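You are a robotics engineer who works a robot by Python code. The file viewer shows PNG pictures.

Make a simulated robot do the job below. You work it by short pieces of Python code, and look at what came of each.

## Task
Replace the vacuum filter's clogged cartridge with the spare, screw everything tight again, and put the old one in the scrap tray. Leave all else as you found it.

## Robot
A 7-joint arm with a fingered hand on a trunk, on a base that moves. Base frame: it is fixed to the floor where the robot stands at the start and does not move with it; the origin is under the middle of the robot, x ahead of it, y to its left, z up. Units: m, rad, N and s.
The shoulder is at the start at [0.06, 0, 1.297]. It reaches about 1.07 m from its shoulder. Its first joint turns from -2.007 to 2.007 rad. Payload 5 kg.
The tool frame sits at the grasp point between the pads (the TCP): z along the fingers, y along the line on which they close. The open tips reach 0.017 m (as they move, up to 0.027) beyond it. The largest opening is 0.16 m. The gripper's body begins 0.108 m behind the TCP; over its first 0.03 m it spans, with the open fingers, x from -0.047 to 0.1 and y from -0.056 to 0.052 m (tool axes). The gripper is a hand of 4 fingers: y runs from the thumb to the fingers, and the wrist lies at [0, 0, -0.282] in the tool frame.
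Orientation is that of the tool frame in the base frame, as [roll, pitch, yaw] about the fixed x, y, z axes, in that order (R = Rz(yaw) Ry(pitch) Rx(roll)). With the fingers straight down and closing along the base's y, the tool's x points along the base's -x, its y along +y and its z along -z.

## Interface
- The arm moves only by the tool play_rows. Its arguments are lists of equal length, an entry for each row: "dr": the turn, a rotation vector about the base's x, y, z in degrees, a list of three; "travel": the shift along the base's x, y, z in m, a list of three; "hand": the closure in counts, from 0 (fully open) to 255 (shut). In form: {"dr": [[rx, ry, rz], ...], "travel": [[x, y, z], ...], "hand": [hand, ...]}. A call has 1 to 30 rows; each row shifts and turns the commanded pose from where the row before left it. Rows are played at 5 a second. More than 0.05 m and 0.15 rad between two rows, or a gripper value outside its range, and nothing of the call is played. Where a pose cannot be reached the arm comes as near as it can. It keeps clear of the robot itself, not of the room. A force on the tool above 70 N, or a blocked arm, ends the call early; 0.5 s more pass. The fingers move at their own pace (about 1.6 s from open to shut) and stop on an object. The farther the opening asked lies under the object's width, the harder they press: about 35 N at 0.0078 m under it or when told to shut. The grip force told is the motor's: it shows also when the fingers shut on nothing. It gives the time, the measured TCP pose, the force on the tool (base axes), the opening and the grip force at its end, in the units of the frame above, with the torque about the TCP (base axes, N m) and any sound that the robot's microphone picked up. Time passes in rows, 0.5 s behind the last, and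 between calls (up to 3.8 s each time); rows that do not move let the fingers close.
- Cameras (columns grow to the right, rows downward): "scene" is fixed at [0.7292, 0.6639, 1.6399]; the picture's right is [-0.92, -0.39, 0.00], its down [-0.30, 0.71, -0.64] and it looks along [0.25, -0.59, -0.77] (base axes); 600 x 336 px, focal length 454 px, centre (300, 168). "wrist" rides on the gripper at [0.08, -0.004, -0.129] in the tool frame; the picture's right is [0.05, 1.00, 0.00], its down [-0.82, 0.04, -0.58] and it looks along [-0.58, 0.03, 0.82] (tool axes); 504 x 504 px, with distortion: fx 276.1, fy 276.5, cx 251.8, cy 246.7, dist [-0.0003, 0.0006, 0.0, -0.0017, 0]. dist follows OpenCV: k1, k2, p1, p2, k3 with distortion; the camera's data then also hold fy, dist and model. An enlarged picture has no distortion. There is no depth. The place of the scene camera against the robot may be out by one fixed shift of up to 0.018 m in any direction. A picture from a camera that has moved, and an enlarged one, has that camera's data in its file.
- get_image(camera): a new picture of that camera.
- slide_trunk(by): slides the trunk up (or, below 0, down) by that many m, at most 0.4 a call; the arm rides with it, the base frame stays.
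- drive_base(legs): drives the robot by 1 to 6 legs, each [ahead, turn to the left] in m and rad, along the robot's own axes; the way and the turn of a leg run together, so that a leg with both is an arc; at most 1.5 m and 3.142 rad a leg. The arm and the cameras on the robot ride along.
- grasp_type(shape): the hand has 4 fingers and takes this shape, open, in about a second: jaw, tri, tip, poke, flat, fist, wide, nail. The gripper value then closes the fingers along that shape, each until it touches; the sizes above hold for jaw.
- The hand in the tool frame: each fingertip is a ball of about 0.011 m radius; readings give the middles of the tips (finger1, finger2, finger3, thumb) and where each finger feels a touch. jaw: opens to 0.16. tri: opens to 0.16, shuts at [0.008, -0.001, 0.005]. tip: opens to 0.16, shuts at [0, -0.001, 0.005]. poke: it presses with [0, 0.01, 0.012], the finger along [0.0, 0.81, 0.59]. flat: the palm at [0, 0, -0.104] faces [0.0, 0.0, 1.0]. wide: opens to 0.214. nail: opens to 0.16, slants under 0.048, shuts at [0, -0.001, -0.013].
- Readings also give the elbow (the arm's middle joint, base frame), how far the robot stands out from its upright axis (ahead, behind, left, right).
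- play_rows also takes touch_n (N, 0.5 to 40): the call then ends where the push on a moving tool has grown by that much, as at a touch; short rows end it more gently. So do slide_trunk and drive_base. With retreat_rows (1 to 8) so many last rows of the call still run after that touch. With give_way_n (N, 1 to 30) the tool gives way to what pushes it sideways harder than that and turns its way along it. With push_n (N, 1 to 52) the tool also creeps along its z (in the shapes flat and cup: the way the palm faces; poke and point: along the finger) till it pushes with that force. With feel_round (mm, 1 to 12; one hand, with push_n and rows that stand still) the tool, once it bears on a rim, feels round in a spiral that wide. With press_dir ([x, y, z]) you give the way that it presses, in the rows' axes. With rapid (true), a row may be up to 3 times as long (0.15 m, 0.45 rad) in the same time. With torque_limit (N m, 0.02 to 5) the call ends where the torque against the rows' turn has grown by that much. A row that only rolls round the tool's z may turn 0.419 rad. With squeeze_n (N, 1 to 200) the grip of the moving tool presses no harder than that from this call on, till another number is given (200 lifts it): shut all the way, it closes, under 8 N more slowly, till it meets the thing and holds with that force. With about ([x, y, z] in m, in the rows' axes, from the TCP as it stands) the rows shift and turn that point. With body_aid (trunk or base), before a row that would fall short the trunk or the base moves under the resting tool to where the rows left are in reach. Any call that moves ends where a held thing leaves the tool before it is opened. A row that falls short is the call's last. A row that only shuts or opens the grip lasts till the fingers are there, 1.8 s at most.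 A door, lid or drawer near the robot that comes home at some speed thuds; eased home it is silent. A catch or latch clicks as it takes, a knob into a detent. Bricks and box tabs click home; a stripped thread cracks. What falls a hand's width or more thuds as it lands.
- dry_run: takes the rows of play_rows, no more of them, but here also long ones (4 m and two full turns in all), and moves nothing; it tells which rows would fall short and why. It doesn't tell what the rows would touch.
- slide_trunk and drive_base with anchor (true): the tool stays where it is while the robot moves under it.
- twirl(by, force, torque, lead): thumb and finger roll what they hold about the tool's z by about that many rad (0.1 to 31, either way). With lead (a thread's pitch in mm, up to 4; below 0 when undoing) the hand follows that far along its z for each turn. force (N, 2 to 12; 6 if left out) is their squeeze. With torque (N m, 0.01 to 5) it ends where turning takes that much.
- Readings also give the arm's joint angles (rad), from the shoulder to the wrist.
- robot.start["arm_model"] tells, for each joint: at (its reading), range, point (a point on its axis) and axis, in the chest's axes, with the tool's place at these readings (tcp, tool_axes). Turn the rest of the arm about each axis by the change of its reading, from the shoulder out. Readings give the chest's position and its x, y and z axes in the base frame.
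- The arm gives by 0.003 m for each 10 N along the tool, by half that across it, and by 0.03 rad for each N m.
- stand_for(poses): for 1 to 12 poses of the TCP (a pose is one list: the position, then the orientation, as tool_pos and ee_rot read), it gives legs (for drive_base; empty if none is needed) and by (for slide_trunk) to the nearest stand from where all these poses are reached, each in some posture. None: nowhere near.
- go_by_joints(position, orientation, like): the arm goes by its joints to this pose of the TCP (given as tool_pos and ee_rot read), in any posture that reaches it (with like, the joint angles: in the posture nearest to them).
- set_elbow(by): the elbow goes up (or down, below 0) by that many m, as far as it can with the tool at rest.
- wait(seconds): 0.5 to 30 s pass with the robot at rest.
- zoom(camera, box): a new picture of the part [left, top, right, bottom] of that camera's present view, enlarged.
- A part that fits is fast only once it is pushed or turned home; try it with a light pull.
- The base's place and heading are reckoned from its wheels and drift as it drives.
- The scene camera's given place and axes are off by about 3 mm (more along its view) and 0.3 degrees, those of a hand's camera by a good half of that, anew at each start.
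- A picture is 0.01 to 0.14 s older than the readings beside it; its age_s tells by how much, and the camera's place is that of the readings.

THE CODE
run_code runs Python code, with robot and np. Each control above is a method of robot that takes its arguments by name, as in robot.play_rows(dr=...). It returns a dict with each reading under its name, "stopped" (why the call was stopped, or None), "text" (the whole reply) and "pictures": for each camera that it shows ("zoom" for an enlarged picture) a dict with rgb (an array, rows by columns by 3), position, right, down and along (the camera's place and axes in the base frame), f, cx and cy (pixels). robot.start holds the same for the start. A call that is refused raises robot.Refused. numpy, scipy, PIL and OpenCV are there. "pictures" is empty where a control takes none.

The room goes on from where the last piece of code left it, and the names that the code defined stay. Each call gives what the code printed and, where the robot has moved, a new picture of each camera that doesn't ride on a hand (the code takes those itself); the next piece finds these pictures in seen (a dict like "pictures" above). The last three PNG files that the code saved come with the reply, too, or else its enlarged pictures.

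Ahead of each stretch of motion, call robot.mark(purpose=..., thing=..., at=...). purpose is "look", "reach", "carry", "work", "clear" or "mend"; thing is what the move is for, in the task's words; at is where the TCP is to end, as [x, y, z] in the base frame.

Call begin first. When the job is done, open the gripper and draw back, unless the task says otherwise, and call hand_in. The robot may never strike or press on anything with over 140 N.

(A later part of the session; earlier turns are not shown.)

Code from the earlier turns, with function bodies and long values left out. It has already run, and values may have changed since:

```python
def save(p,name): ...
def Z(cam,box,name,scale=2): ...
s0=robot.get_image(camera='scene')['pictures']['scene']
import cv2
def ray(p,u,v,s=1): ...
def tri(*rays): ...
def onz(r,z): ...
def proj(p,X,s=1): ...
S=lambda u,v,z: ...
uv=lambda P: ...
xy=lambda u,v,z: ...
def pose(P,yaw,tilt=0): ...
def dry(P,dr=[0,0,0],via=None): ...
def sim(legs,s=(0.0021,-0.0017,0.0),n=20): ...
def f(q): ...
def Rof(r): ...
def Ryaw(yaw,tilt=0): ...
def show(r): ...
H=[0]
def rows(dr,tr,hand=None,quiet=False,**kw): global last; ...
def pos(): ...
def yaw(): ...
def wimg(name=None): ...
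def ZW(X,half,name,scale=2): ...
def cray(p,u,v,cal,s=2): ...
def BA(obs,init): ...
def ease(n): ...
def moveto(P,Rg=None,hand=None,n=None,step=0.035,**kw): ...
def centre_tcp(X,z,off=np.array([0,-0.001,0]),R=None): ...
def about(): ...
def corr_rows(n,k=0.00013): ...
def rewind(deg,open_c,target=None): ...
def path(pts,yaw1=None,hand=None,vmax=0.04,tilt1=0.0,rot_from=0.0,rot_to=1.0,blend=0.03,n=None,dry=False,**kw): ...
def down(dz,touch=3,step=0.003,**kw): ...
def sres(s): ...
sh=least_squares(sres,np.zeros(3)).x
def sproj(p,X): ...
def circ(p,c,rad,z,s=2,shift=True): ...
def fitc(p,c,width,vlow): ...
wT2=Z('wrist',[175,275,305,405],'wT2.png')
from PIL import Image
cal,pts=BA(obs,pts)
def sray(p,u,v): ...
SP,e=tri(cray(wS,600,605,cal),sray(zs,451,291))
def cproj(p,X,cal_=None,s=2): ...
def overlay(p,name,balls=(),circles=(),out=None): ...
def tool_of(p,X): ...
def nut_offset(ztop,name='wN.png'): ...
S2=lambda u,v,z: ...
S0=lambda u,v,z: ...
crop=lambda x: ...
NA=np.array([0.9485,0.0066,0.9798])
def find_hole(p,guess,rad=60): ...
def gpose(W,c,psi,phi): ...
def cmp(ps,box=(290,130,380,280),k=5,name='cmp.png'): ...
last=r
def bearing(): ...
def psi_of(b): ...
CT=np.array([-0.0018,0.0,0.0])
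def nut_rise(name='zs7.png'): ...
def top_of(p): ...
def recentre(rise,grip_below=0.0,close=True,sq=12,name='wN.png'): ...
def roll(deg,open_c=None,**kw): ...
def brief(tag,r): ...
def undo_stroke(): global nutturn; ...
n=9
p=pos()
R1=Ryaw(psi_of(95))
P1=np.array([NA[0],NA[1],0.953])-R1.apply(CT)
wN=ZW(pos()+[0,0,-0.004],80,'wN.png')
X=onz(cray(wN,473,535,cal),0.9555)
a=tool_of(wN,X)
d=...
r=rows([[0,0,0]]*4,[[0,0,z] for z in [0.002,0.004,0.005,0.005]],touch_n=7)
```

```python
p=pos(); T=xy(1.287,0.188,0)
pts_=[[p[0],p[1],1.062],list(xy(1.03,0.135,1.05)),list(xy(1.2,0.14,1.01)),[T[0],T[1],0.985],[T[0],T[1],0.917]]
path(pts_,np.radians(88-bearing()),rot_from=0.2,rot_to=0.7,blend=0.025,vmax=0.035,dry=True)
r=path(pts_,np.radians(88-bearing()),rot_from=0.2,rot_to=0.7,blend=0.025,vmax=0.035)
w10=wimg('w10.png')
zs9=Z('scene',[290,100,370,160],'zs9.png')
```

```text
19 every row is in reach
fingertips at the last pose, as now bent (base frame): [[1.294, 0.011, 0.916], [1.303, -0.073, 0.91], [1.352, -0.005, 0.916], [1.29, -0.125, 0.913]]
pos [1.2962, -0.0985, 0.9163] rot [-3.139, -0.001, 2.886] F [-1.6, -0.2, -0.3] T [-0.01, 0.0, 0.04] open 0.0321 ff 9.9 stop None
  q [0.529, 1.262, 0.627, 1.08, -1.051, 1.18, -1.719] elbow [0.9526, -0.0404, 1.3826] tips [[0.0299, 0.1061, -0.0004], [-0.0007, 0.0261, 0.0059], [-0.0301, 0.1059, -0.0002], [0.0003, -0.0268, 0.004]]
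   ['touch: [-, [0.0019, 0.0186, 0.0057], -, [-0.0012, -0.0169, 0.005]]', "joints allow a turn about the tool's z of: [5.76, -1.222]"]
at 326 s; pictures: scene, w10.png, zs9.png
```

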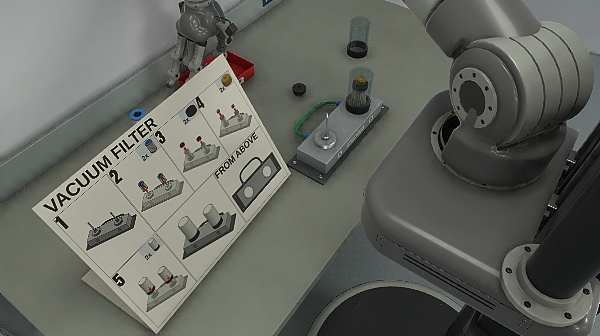

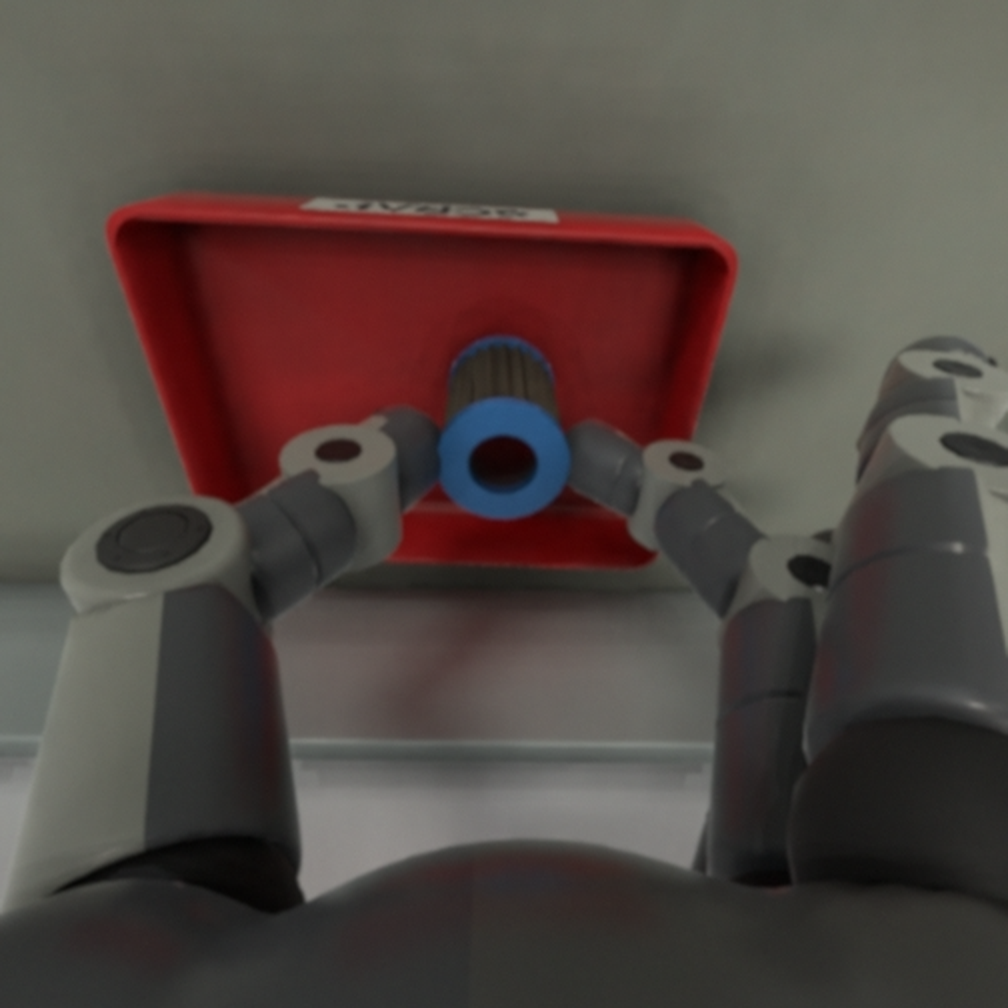

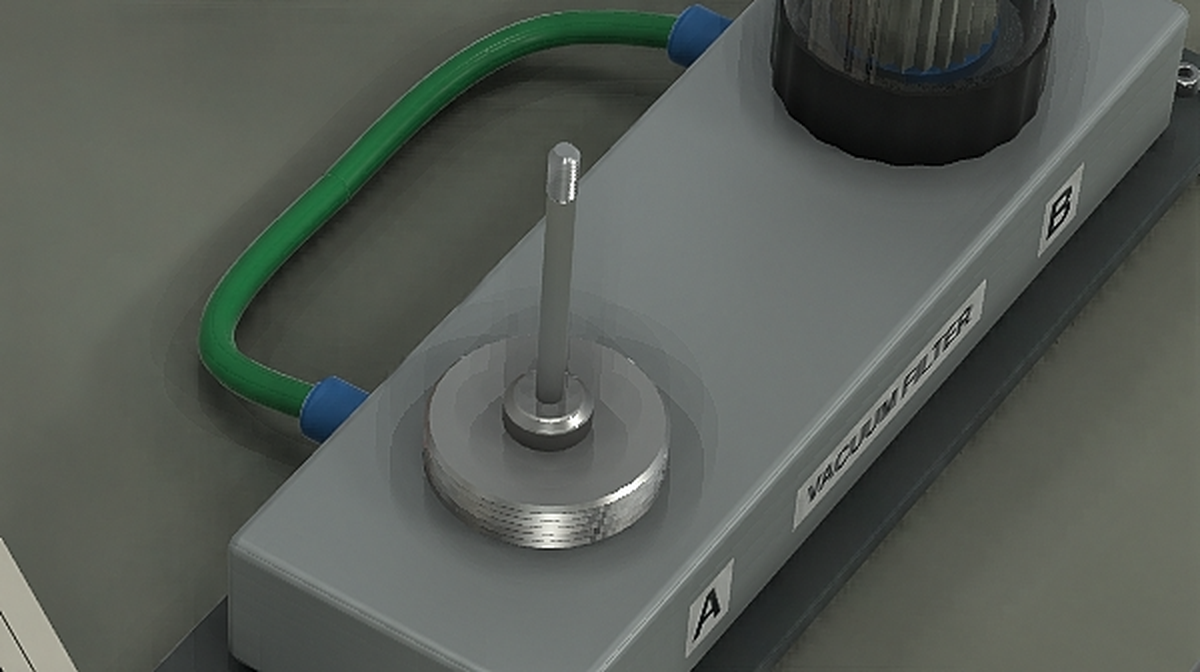

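```python
r=down(0.022,touch=2.5,step=0.003)
assert r['stopped']
robot.mark(purpose='clear',thing='clogged cartridge',at=[1.296,-0.098,0.95])
r=rows([[0,0,0]],[[0,0,0]],hand=180)
w10=wimg('w10.png')
print('elbow',uv(np.array(last['elbow'])))
robot.mark(purpose='reach',thing='spare cartridge',at=[float(SP[0]),float(SP[1]),0.9])
p=pos(); R1=Ryaw(psi_of(90)); P1=np.array([SP[0],SP[1],0.94])-R1.apply(CT)
pts_=[[p[0],p[1],0.965],[P1[0]-0.003,P1[1]-0.012,0.965],P1]
path(pts_,np.radians(90-bearing()),hand=160,rot_from=0.25,blend=0.03,vmax=0.03,dry=True)
```

```text
pos [1.2972, -0.0982, 0.9032] rot [-3.139, 0.0, 2.886] F [-0.1, -0.5, 1.1] T [0.03, -0.01, -0.01] open 0.032 ff 10.3 stop stopped in row 7: the force on the tool changed by as much as was asked; the commanded pose now lies on the row's line, as far along as the tool got
  q [0.524, 1.286, 0.618, 1.065, -1.049, 1.164, -1.717] elbow [0.9544, -0.0431, 1.3763] tips [[0.0299, 0.1061, -0.0004], [-0.0007, 0.0261, 0.0059], [-0.0301, 0.1059, -0.0002], [0.0003, -0.0268, 0.004]]
   ['touch: [-, [0.0017, 0.0179, 0.0058], -, [-0.0007, -0.0171, 0.0033]]', "joints allow a turn about the tool's z of: [5.76, -1.222]", "stopped in row 7: the force on the tool changed by as much as was asked; the commanded pose now lies on the row's line, as far along as the tool got"]
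pos [1.2952, -0.0983, 0.9015] rot [-3.139, -0.001, 2.886] F [0.8, -0.7, -0.3] T [-0.03, -0.04, -0.01] open 0.0462 ff 0.1 stop None
  q [0.525, 1.285, 0.618, 1.068, -1.049, 1.162, -1.717] elbow [0.9546, -0.0426, 1.3751] tips [[0.03, 0.1177, -0.0081], [0.0002, 0.0342, 0.0056], [-0.0303, 0.1192, -0.0096], [-0.0007, -0.0359, 0.0043]]
   ['mean force: [0.12, 0.0, 0.29]', "joints allow a turn about the tool's z of: [5.76, -1.222]"]
elbow [0.9408 0.1673 1.3751]
12 every row is in reach
fingertips at the last pose, as now bent (base frame): [[1.373, 0.224, 0.949], [1.384, 0.137, 0.935], [1.432, 0.213, 0.951], [1.368, 0.068, 0.937]]
at 329 s; pictures: scene, w10.png
```

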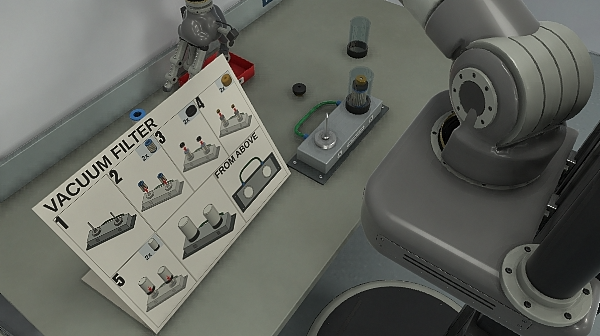

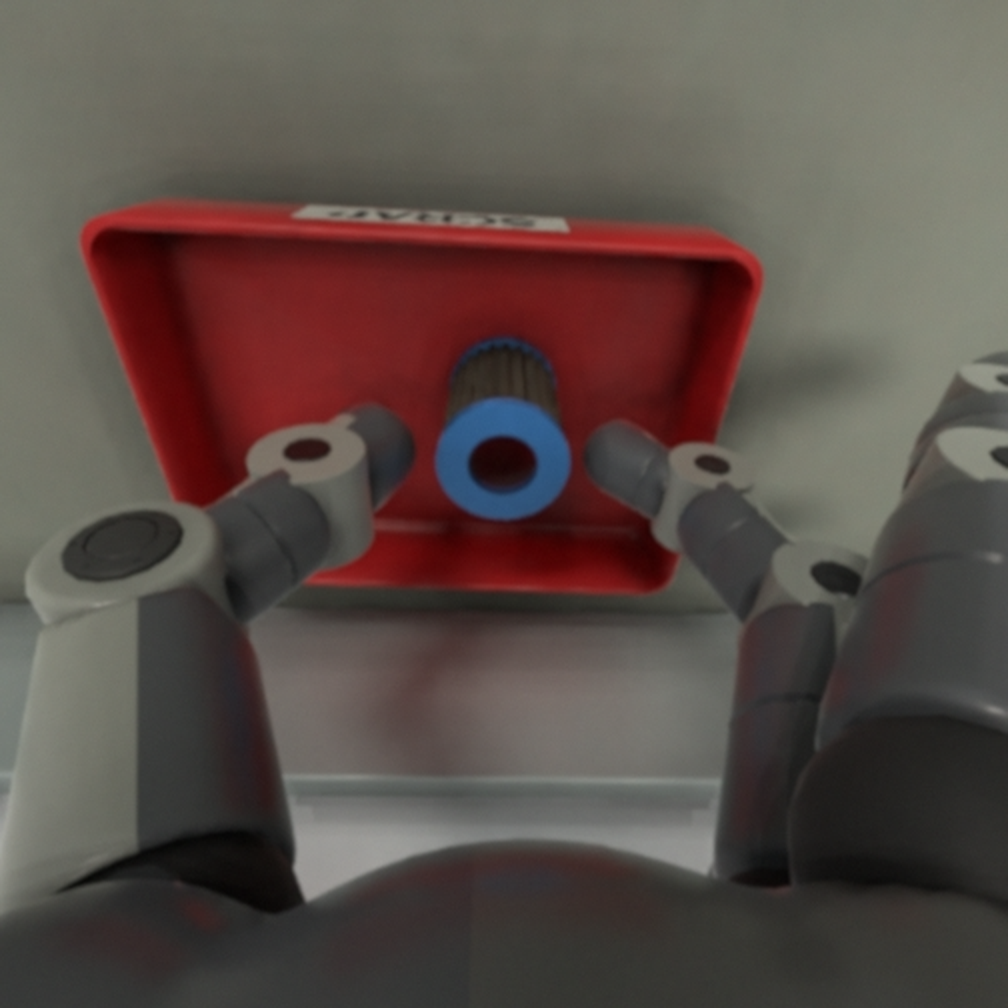

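```python
r=path(pts_,np.radians(90-bearing()),hand=160,rot_from=0.25,blend=0.03,vmax=0.03)
print('elbow',uv(np.array(last['elbow'])))
wS1=ZW(SP,70,'wS1.png'); w10=wimg('w10.png')
def find_blue(p,z,guess):
    """fit the cartridge's top ring (bore) on the plane z; returns world centre"""
    im=np.array(Image.fromarray(np.asarray(p['rgb']).astype(np.uint8)).resize((1008,1008),Image.BICUBIC)).astype(np.float32)
    bl=cv2.GaussianBlur(im[...,2]-im[...,0],(0,0),1.2)
    from scipy.ndimage import map_coordinates
    t=np.linspace(0,2*np.pi,48,endpoint=False); cs=np.stack([np.cos(t),np.sin(t),0*t],1)
    g=np.array([guess[0],guess[1],z]); J=np.stack([(cproj(p,g+e)-cproj(p,g-e))/0.002 for e in np.eye(3)[:2]*0.001],1)
    ring=lambda c,rad:np.array([cproj(p,c+rad*k) for k in cs])
    best=None
    for it,(span,st) in enumerate([(0.008,0.0005),(0.001,0.0001)]):
        Rs={rad:ring(g,rad) for rad in (0.0082,0.0098,0.017,0.0187)}
        sc=[]
        for dx in np.arange(-span,span+1e-9,st):
            for dy in np.arange(-span,span+1e-9,st):
                o=J@np.array([dx,dy]); f=lambda rad:map_coordinates(bl,(Rs[rad]+o).T[::-1],order=1,mode='nearest').mean()
                sc.append((f(0.0098)-f(0.0082)+f(0.017)-f(0.0187),dx,dy))
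        _,dx,dy=max(sc); g=g+[dx,dy,0]
    return g
X=find_blue(wS1,0.9015,SP); print(X,tool_of(wS1,X))
overlay(wS1,'wS1o.png',[],[(X,0.0178),(X,0.009),(X-[0,0,0.05],0.0178)])
```

```text
pos [1.3748, 0.1045, 0.9395] rot [-3.139, 0.001, 2.919] F [0.3, -1.0, -0.7] T [0.02, 0.02, 0.01] open 0.0585 ff 0.1 stop None
  q [0.197, 1.264, 0.623, 0.981, -1.042, 1.267, -1.525] elbow [1.0163, 0.0675, 1.3815] tips [[0.0304, 0.1247, -0.0145], [0.0, 0.0398, 0.0064], [-0.0301, 0.123, -0.0138], [0.0007, -0.0424, 0.004]]
   ["joints allow a turn about the tool's z of: [5.411, -1.396]"]
elbow [0.9769 0.2882 1.3815]
[1.3789 0.1043 0.9015] [-0.004   0.0008  0.038 ]
at 332 s; pictures: scene, wS1.png, w10.png, wS1o.png
```

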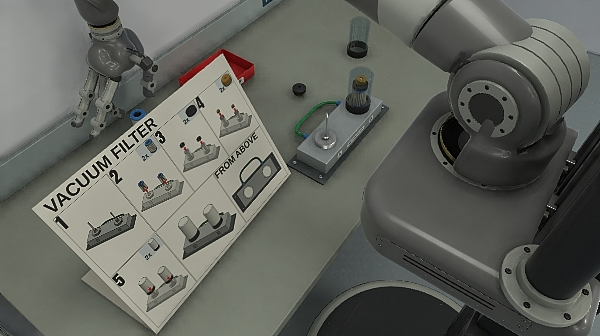

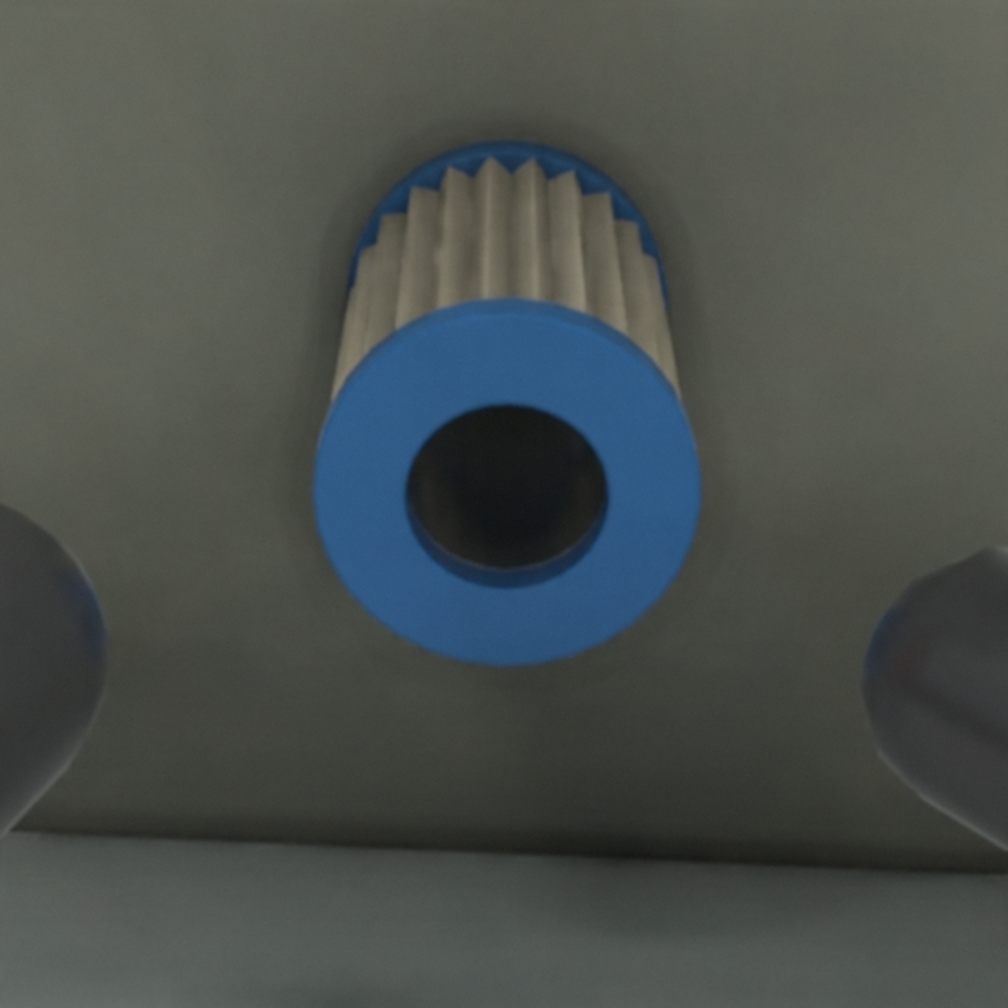

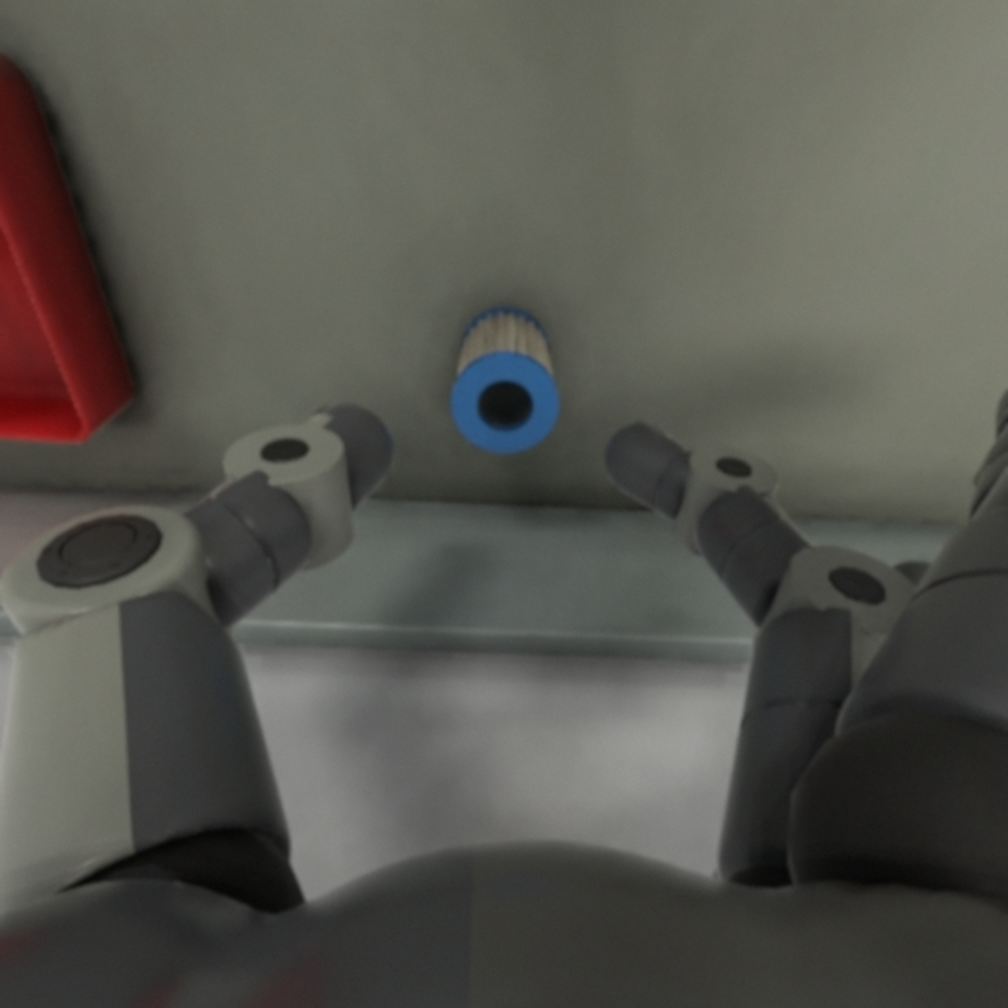

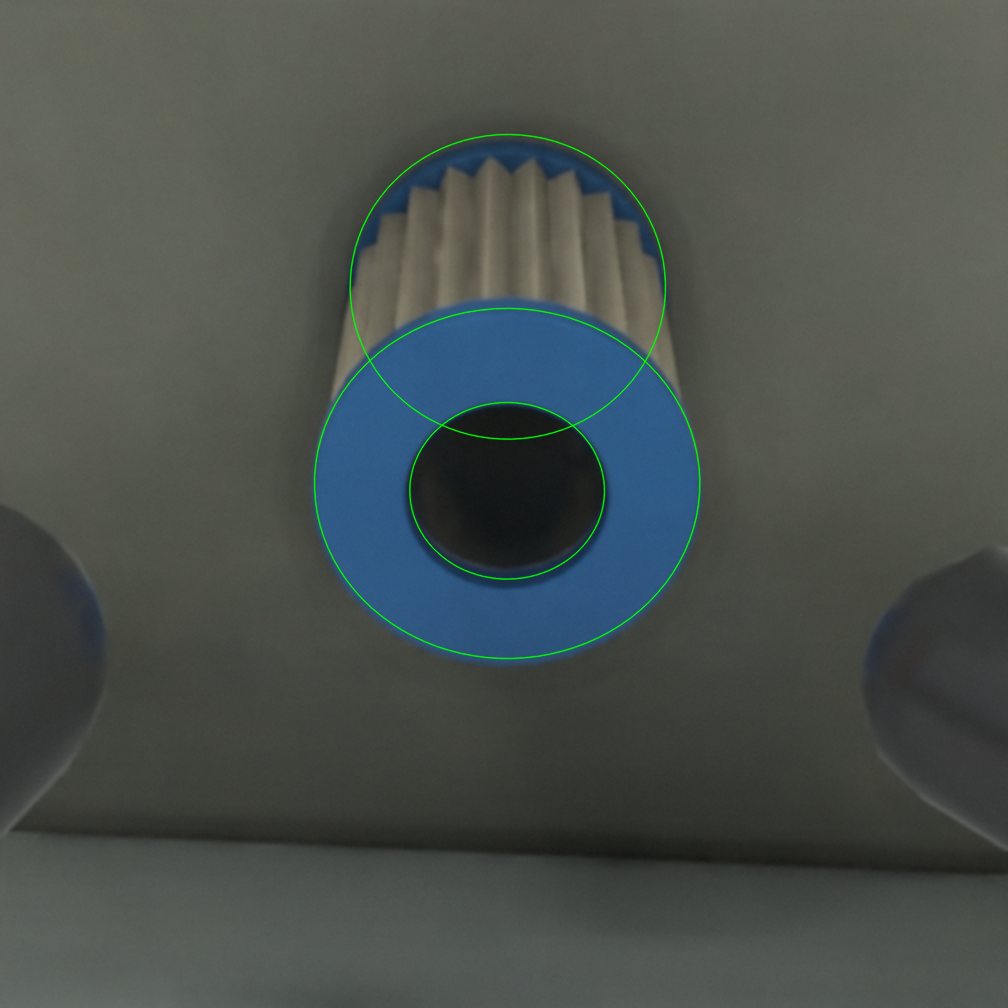

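```python
d=Rof(last).apply([-0.0042+0.0014,0.0008+0.001,0]); d[2]=0.8995-pos()[2]
e=ease(5)
r=rows([[0,0,0]]*5,[d*k for k in e],hand=np.linspace(160,172,6)[1:])
wS2=ZW(pos()+[0,0,-0.004],80,'wS2.png')
X=find_blue(wS2,0.902,SP); a=tool_of(wS2,X); print(X,a)
overlay(wS2,'wS2o.png',[],[(X,0.0178),(X,0.009),(X-[0,0,0.05],0.0178)])
```

```text
pos [1.3793, 0.1045, 0.9001] rot [-3.139, 0.001, 2.919] F [0.8, -0.6, -1.3] T [-0.02, 0.01, 0.06] open 0.0538 ff 0.0 stop None
  q [0.175, 1.342, 0.606, 0.916, -1.038, 1.232, -1.527] elbow [1.0215, 0.0723, 1.3517] tips [[0.0299, 0.1235, -0.013], [-0.0001, 0.0365, 0.0059], [-0.0294, 0.1227, -0.0123], [-0.0002, -0.0389, 0.0038]]
   ["joints allow a turn about the tool's z of: [5.236, -1.396]"]
[1.3793 0.1054 0.902 ] [ 0.0002  0.0008 -0.0019]
at 333 s; pictures: scene, wS2.png, wS2o.png
```

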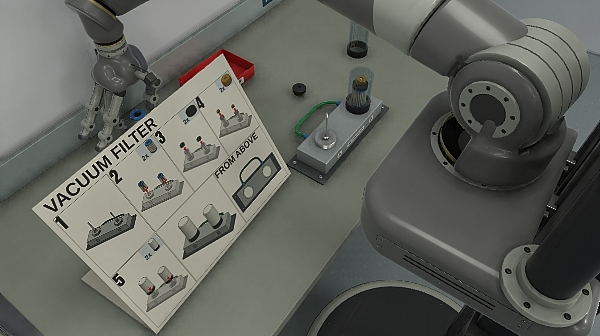

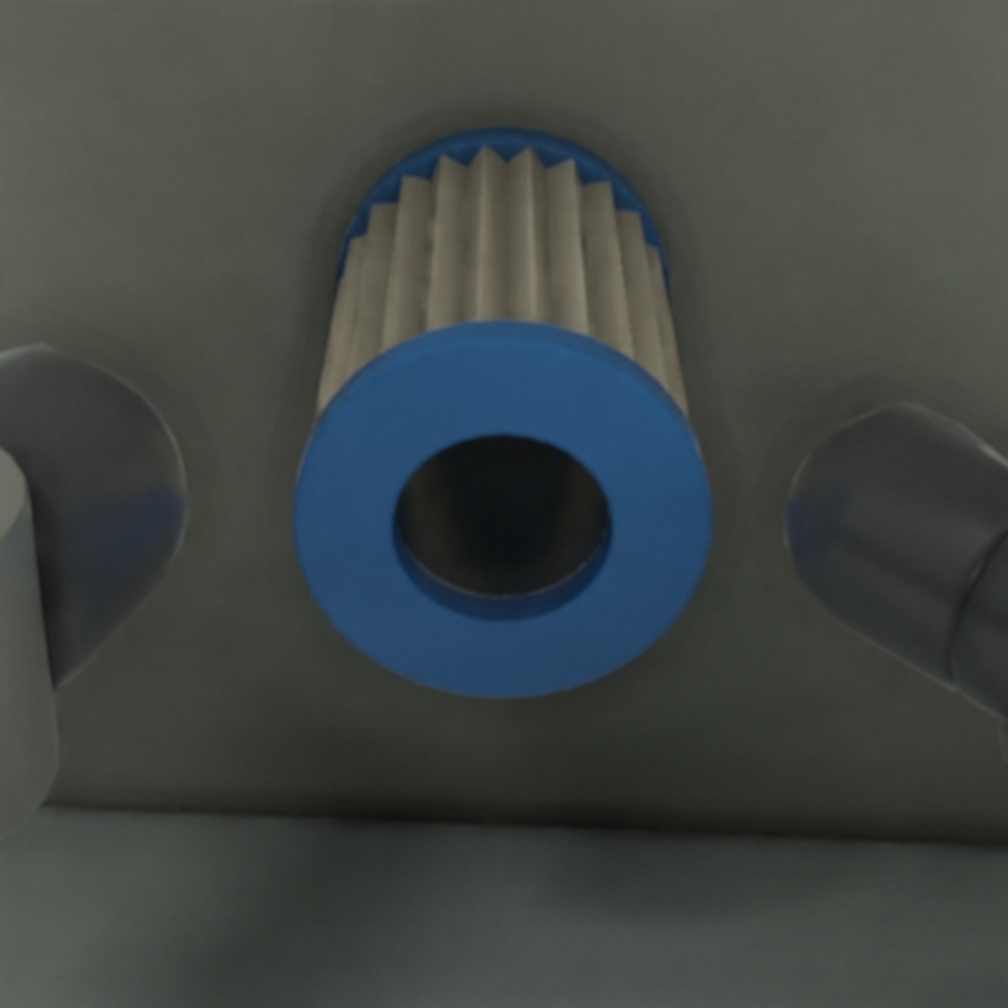

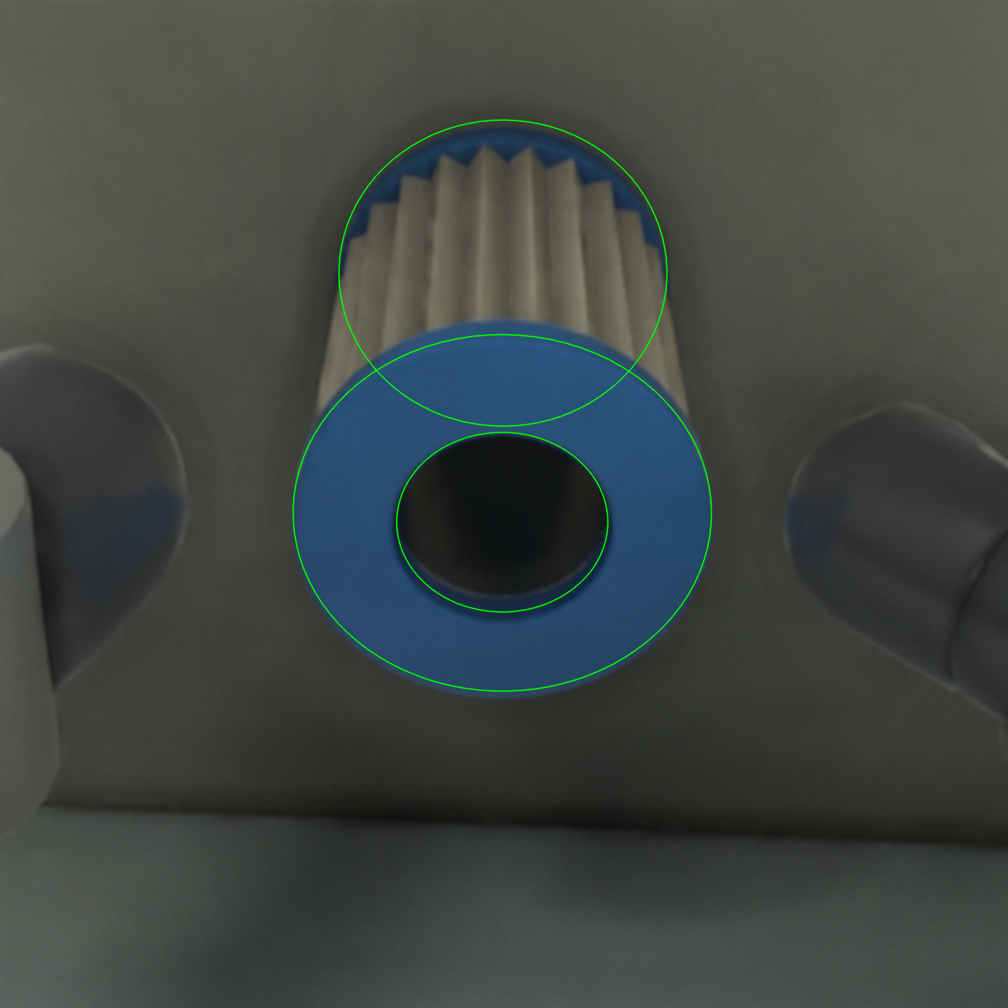

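```python
d=Rof(last).apply([0.0008,0.001,0]); d[2]=-0.0005
r=rows([[0,0,0]]*3,[d,[0,0,0],[0,0,0]],hand=[H[0],255,255],squeeze_n=10)
wS3=ZW(pos()+[0,0,-0.004],80,'wS3.png')
ztop_t=pos()[2]-0.902
X=find_blue(wS3,0.902,SP); spc=tool_of(wS3,X); print(spc)
robot.mark(purpose='carry',thing='spare cartridge',at=[0.9475,0.0066,0.953])
p=pos(); R1=Ryaw(psi_of(95)); P1=np.array([NA[0],NA[1],1.04])-R1.apply([spc[0]-0.0005,spc[1],0])
pts_=[[p[0],p[1],0.975],list(xy(1.28,0.17,1.0)),list(xy(1.2,0.135,1.03)),list(xy(1.03,0.135,1.06)),[P1[0],P1[1],1.065],P1]
r=path(pts_,np.radians(95-bearing()),rot_from=0.3,rot_to=0.9,blend=0.04,vmax=0.038)
wS4=ZW(pos()+[0,0,-0.025],80,'wS4.png'); zs9=Z('scene',[290,85,370,160],'zs9.png')
```

```text
pos [1.3791, 0.1053, 0.9] rot [-3.139, 0.003, 2.919] F [-0.6, 0.7, -0.5] T [0.01, -0.02, 0.02] open 0.0299 ff 10.0 stop None
  q [0.175, 1.34, 0.606, 0.923, -1.038, 1.229, -1.522] elbow [1.0228, 0.0759, 1.3547] tips [[0.03, 0.1074, -0.001], [0.0, 0.0256, 0.0066], [-0.0296, 0.1065, -0.0002], [0.0004, -0.0274, 0.0037]]
   ['mean force: [0.01, 0.42, 0.16]', 'touch: [-, [0.0015, 0.0168, 0.0059], -, [-0.0008, -0.0171, 0.004]]', "joints allow a turn about the tool's z of: [5.236, -1.396]"]
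[ 0.001  -0.0002 -0.002 ]
pos [0.9471, 0.0069, 1.0395] rot [3.139, 0.0, 3.004] F [-0.5, -0.3, -0.2] T [0.01, 0.01, 0.06] open 0.0294 ff 9.9 stop None
  q [1.208, 0.415, 0.906, 2.426, -0.813, 0.635, -1.58] elbow [0.7155, 0.0278, 1.6398] tips [[0.0297, 0.0982, 0.0042], [0.0, 0.0256, 0.0066], [-0.0308, 0.0961, 0.0038], [0.0004, -0.0274, 0.0037]]
   ['touch: [-, [0.0009, 0.0167, 0.0061], -, [-0.001, -0.0165, 0.0041]]', "joints allow a turn about the tool's z of: [6.283, -1.571]"]
at 340 s; pictures: scene, wS3.png, wS4.png, zs9.png
```

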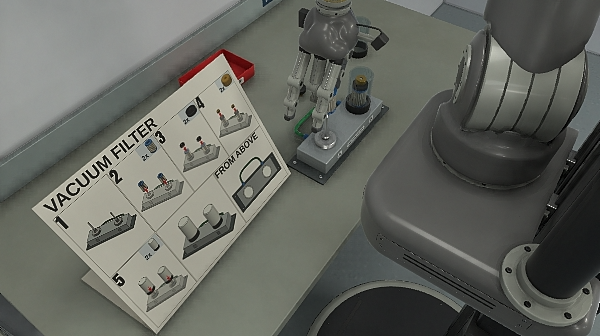

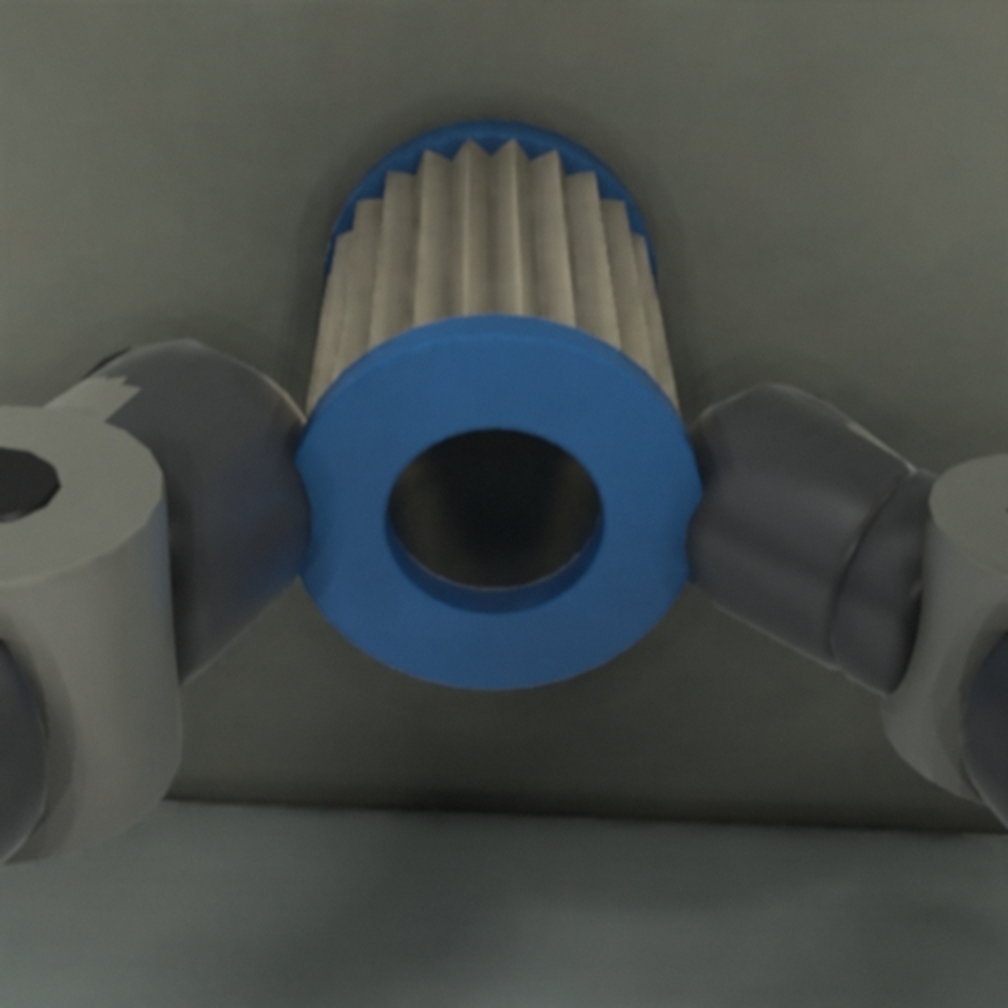

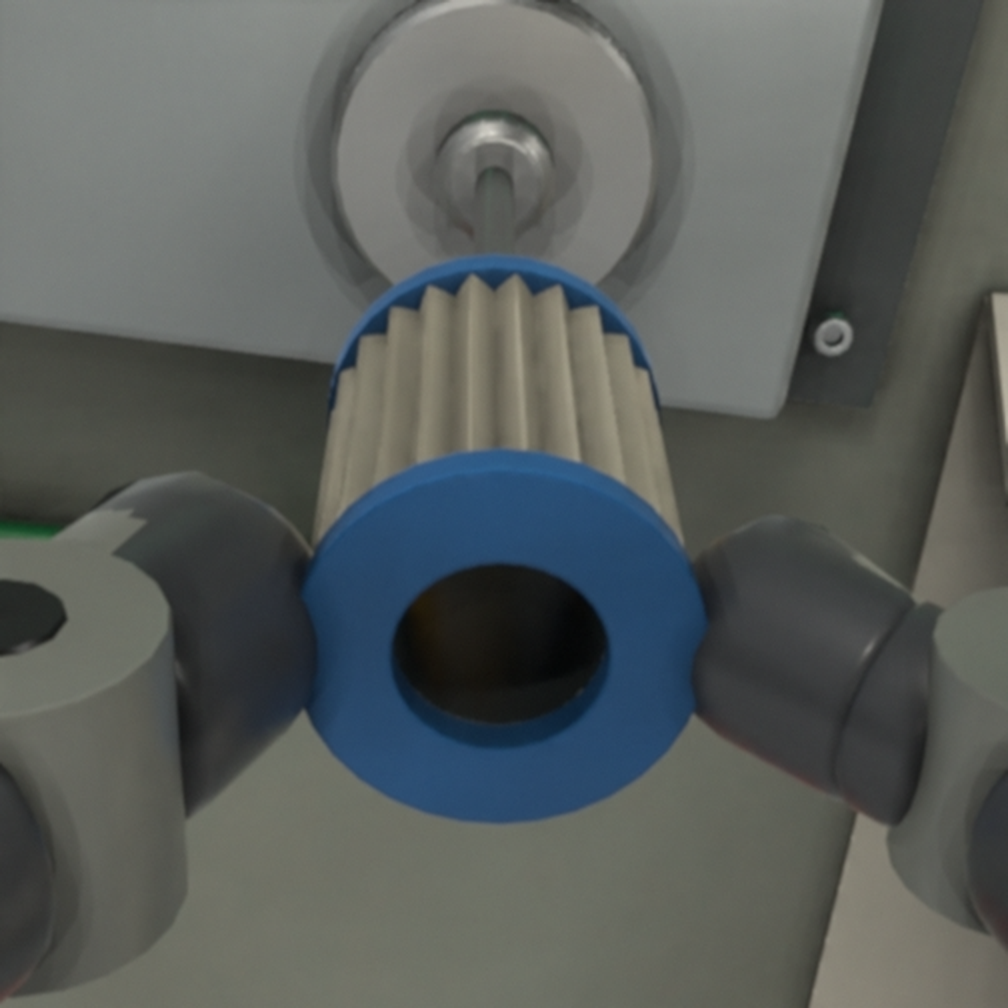

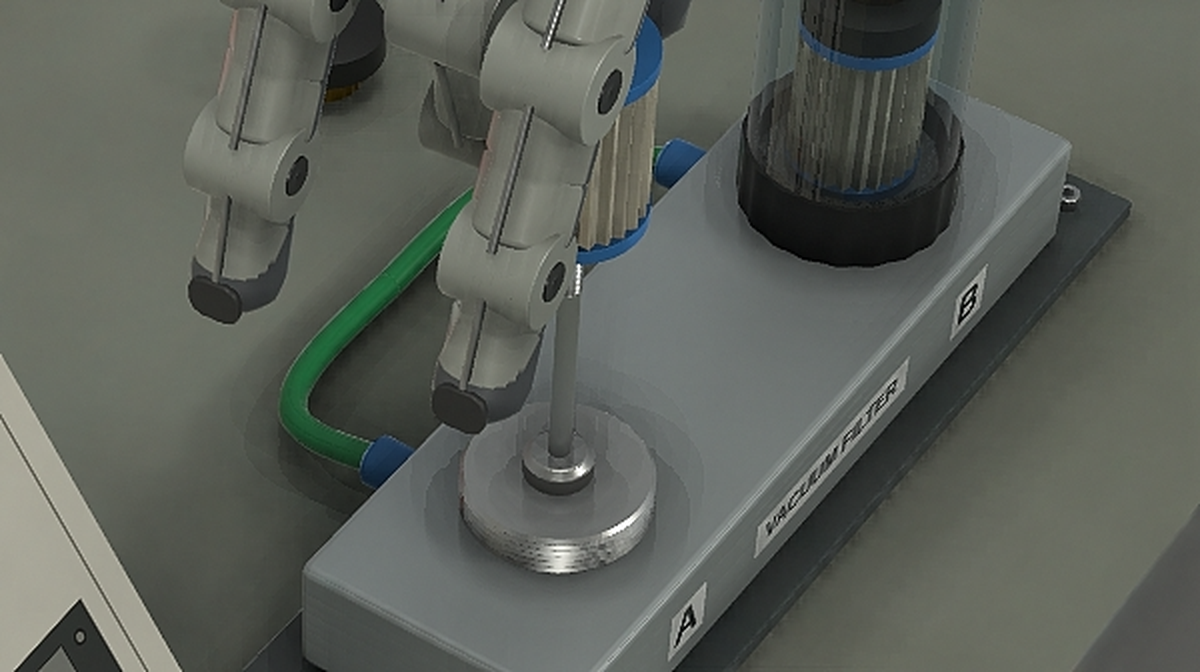

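```python
d=np.array([0.0005,0,0.9665-pos()[2]]); e=ease(8)
r=rows([[0,0,0]]*8,[d*k for k in e])
wS5=ZW(pos()+[0,0,-0.004],80,'wS5.png')
zc_=pos()[2]+0.002
X=find_blue(wS5,zc_,NA); print('cartridge',X,tool_of(wS5,X))
def find_tip(p,guess,rad=60):
    im=np.array(Image.fromarray(np.asarray(p['rgb']).astype(np.uint8)).resize((1008,1008),Image.BICUBIC)).astype(np.float32)
    g=cv2.GaussianBlur(im.mean(2),(0,0),1.0); gx=cv2.Sobel(g,cv2.CV_32F,1,0); gy=cv2.Sobel(g,cv2.CV_32F,0,1); gm=np.hypot(gx,gy)
    return gm
overlay(wS5,'wS5o.png',[],[(X,0.0178),(X,0.009),([X[0],X[1],0.9788],0.002),(X-[0,0,0.05],0.0178),([X[0],X[1],0.9062],0.0242)])
```

```text
pos [0.9508, 0.0066, 0.9655] rot [3.137, -0.003, 3.011] F [-0.7, -0.7, -0.5] T [0.02, 0.01, -0.02] open 0.0294 ff 10.0 stop None
  q [0.944, 0.581, 0.611, 2.412, -1.065, 0.457, -1.272] elbow [0.7742, -0.0108, 1.6013] tips [[0.0297, 0.0982, 0.0042], [0.0, 0.0256, 0.0066], [-0.0308, 0.0961, 0.0038], [0.0004, -0.0274, 0.0037]]
   ['touch: [-, [0.0003, 0.0168, 0.0047], -, [-0.001, -0.0169, 0.004]]', "joints allow a turn about the tool's z of: [6.283, -1.92]"]
cartridge [0.9517 0.0069 0.9675] [-0.0008  0.0004 -0.002 ]
at 342 s; pictures: scene, wS5.png, wS5o.png
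```

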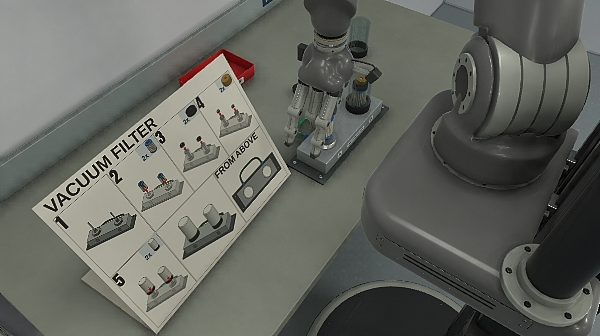

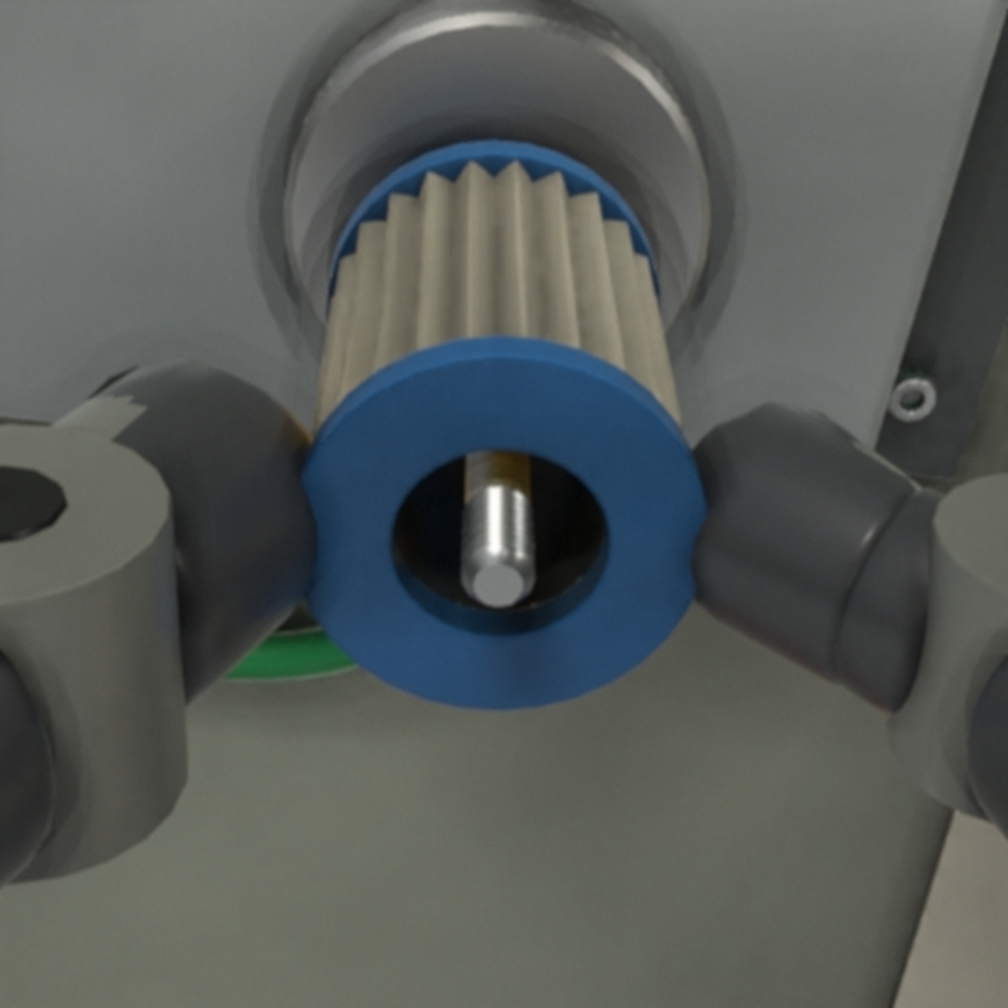

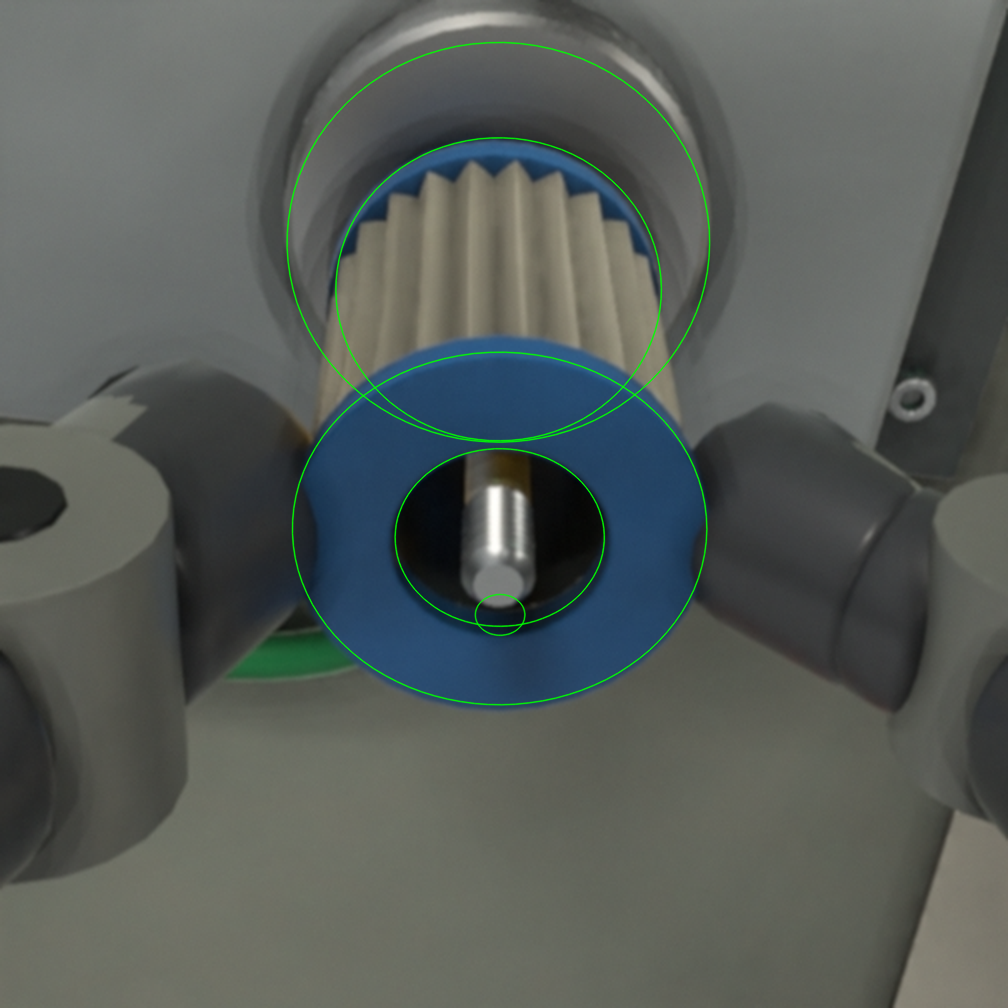

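```python
Xr=onz(cray(wS5,498,585,cal),0.9788); d=Xr-X-Rof(last).apply([-0.0005,0,0]); d[2]=0; print(d)
d*=0.85
r=rows([[0,0,0]]*2,[d*0.6+[0,0,-0.001],d*0.4+[0,0,-0.001]])
wS5=ZW(pos()+[0,0,-0.004],80,'wS5.png')
X=find_blue(wS5,pos()[2]+0.002,NA)
overlay(wS5,'wS5o.png',[],[(X,0.0178),(X,0.009),([X[0],X[1],0.9788],0.002),(X-[0,0,0.05],0.0178),([X[0],X[1],0.9062],0.0242)])
```

```text
[-0.0034  0.0002  0.    ]
pos [0.9478, 0.0067, 0.9647] rot [3.137, -0.001, 3.011] F [0.5, 0.2, -0.3] T [-0.02, 0.01, -0.02] open 0.0294 ff 10.2 stop None
  q [0.935, 0.579, 0.6, 2.421, -1.073, 0.443, -1.257] elbow [0.7762, -0.0104, 1.6021] tips [[0.0297, 0.0982, 0.0042], [0.0, 0.0256, 0.0066], [-0.0308, 0.0961, 0.0038], [0.0004, -0.0274, 0.0037]]
   ['touch: [-, [0.001, 0.0165, 0.0051], -, [-0.0005, -0.0169, 0.0039]]', "joints allow a turn about the tool's z of: [6.283, -1.92]"]
at 343 s; pictures: scene, wS5.png, wS5o.png
```

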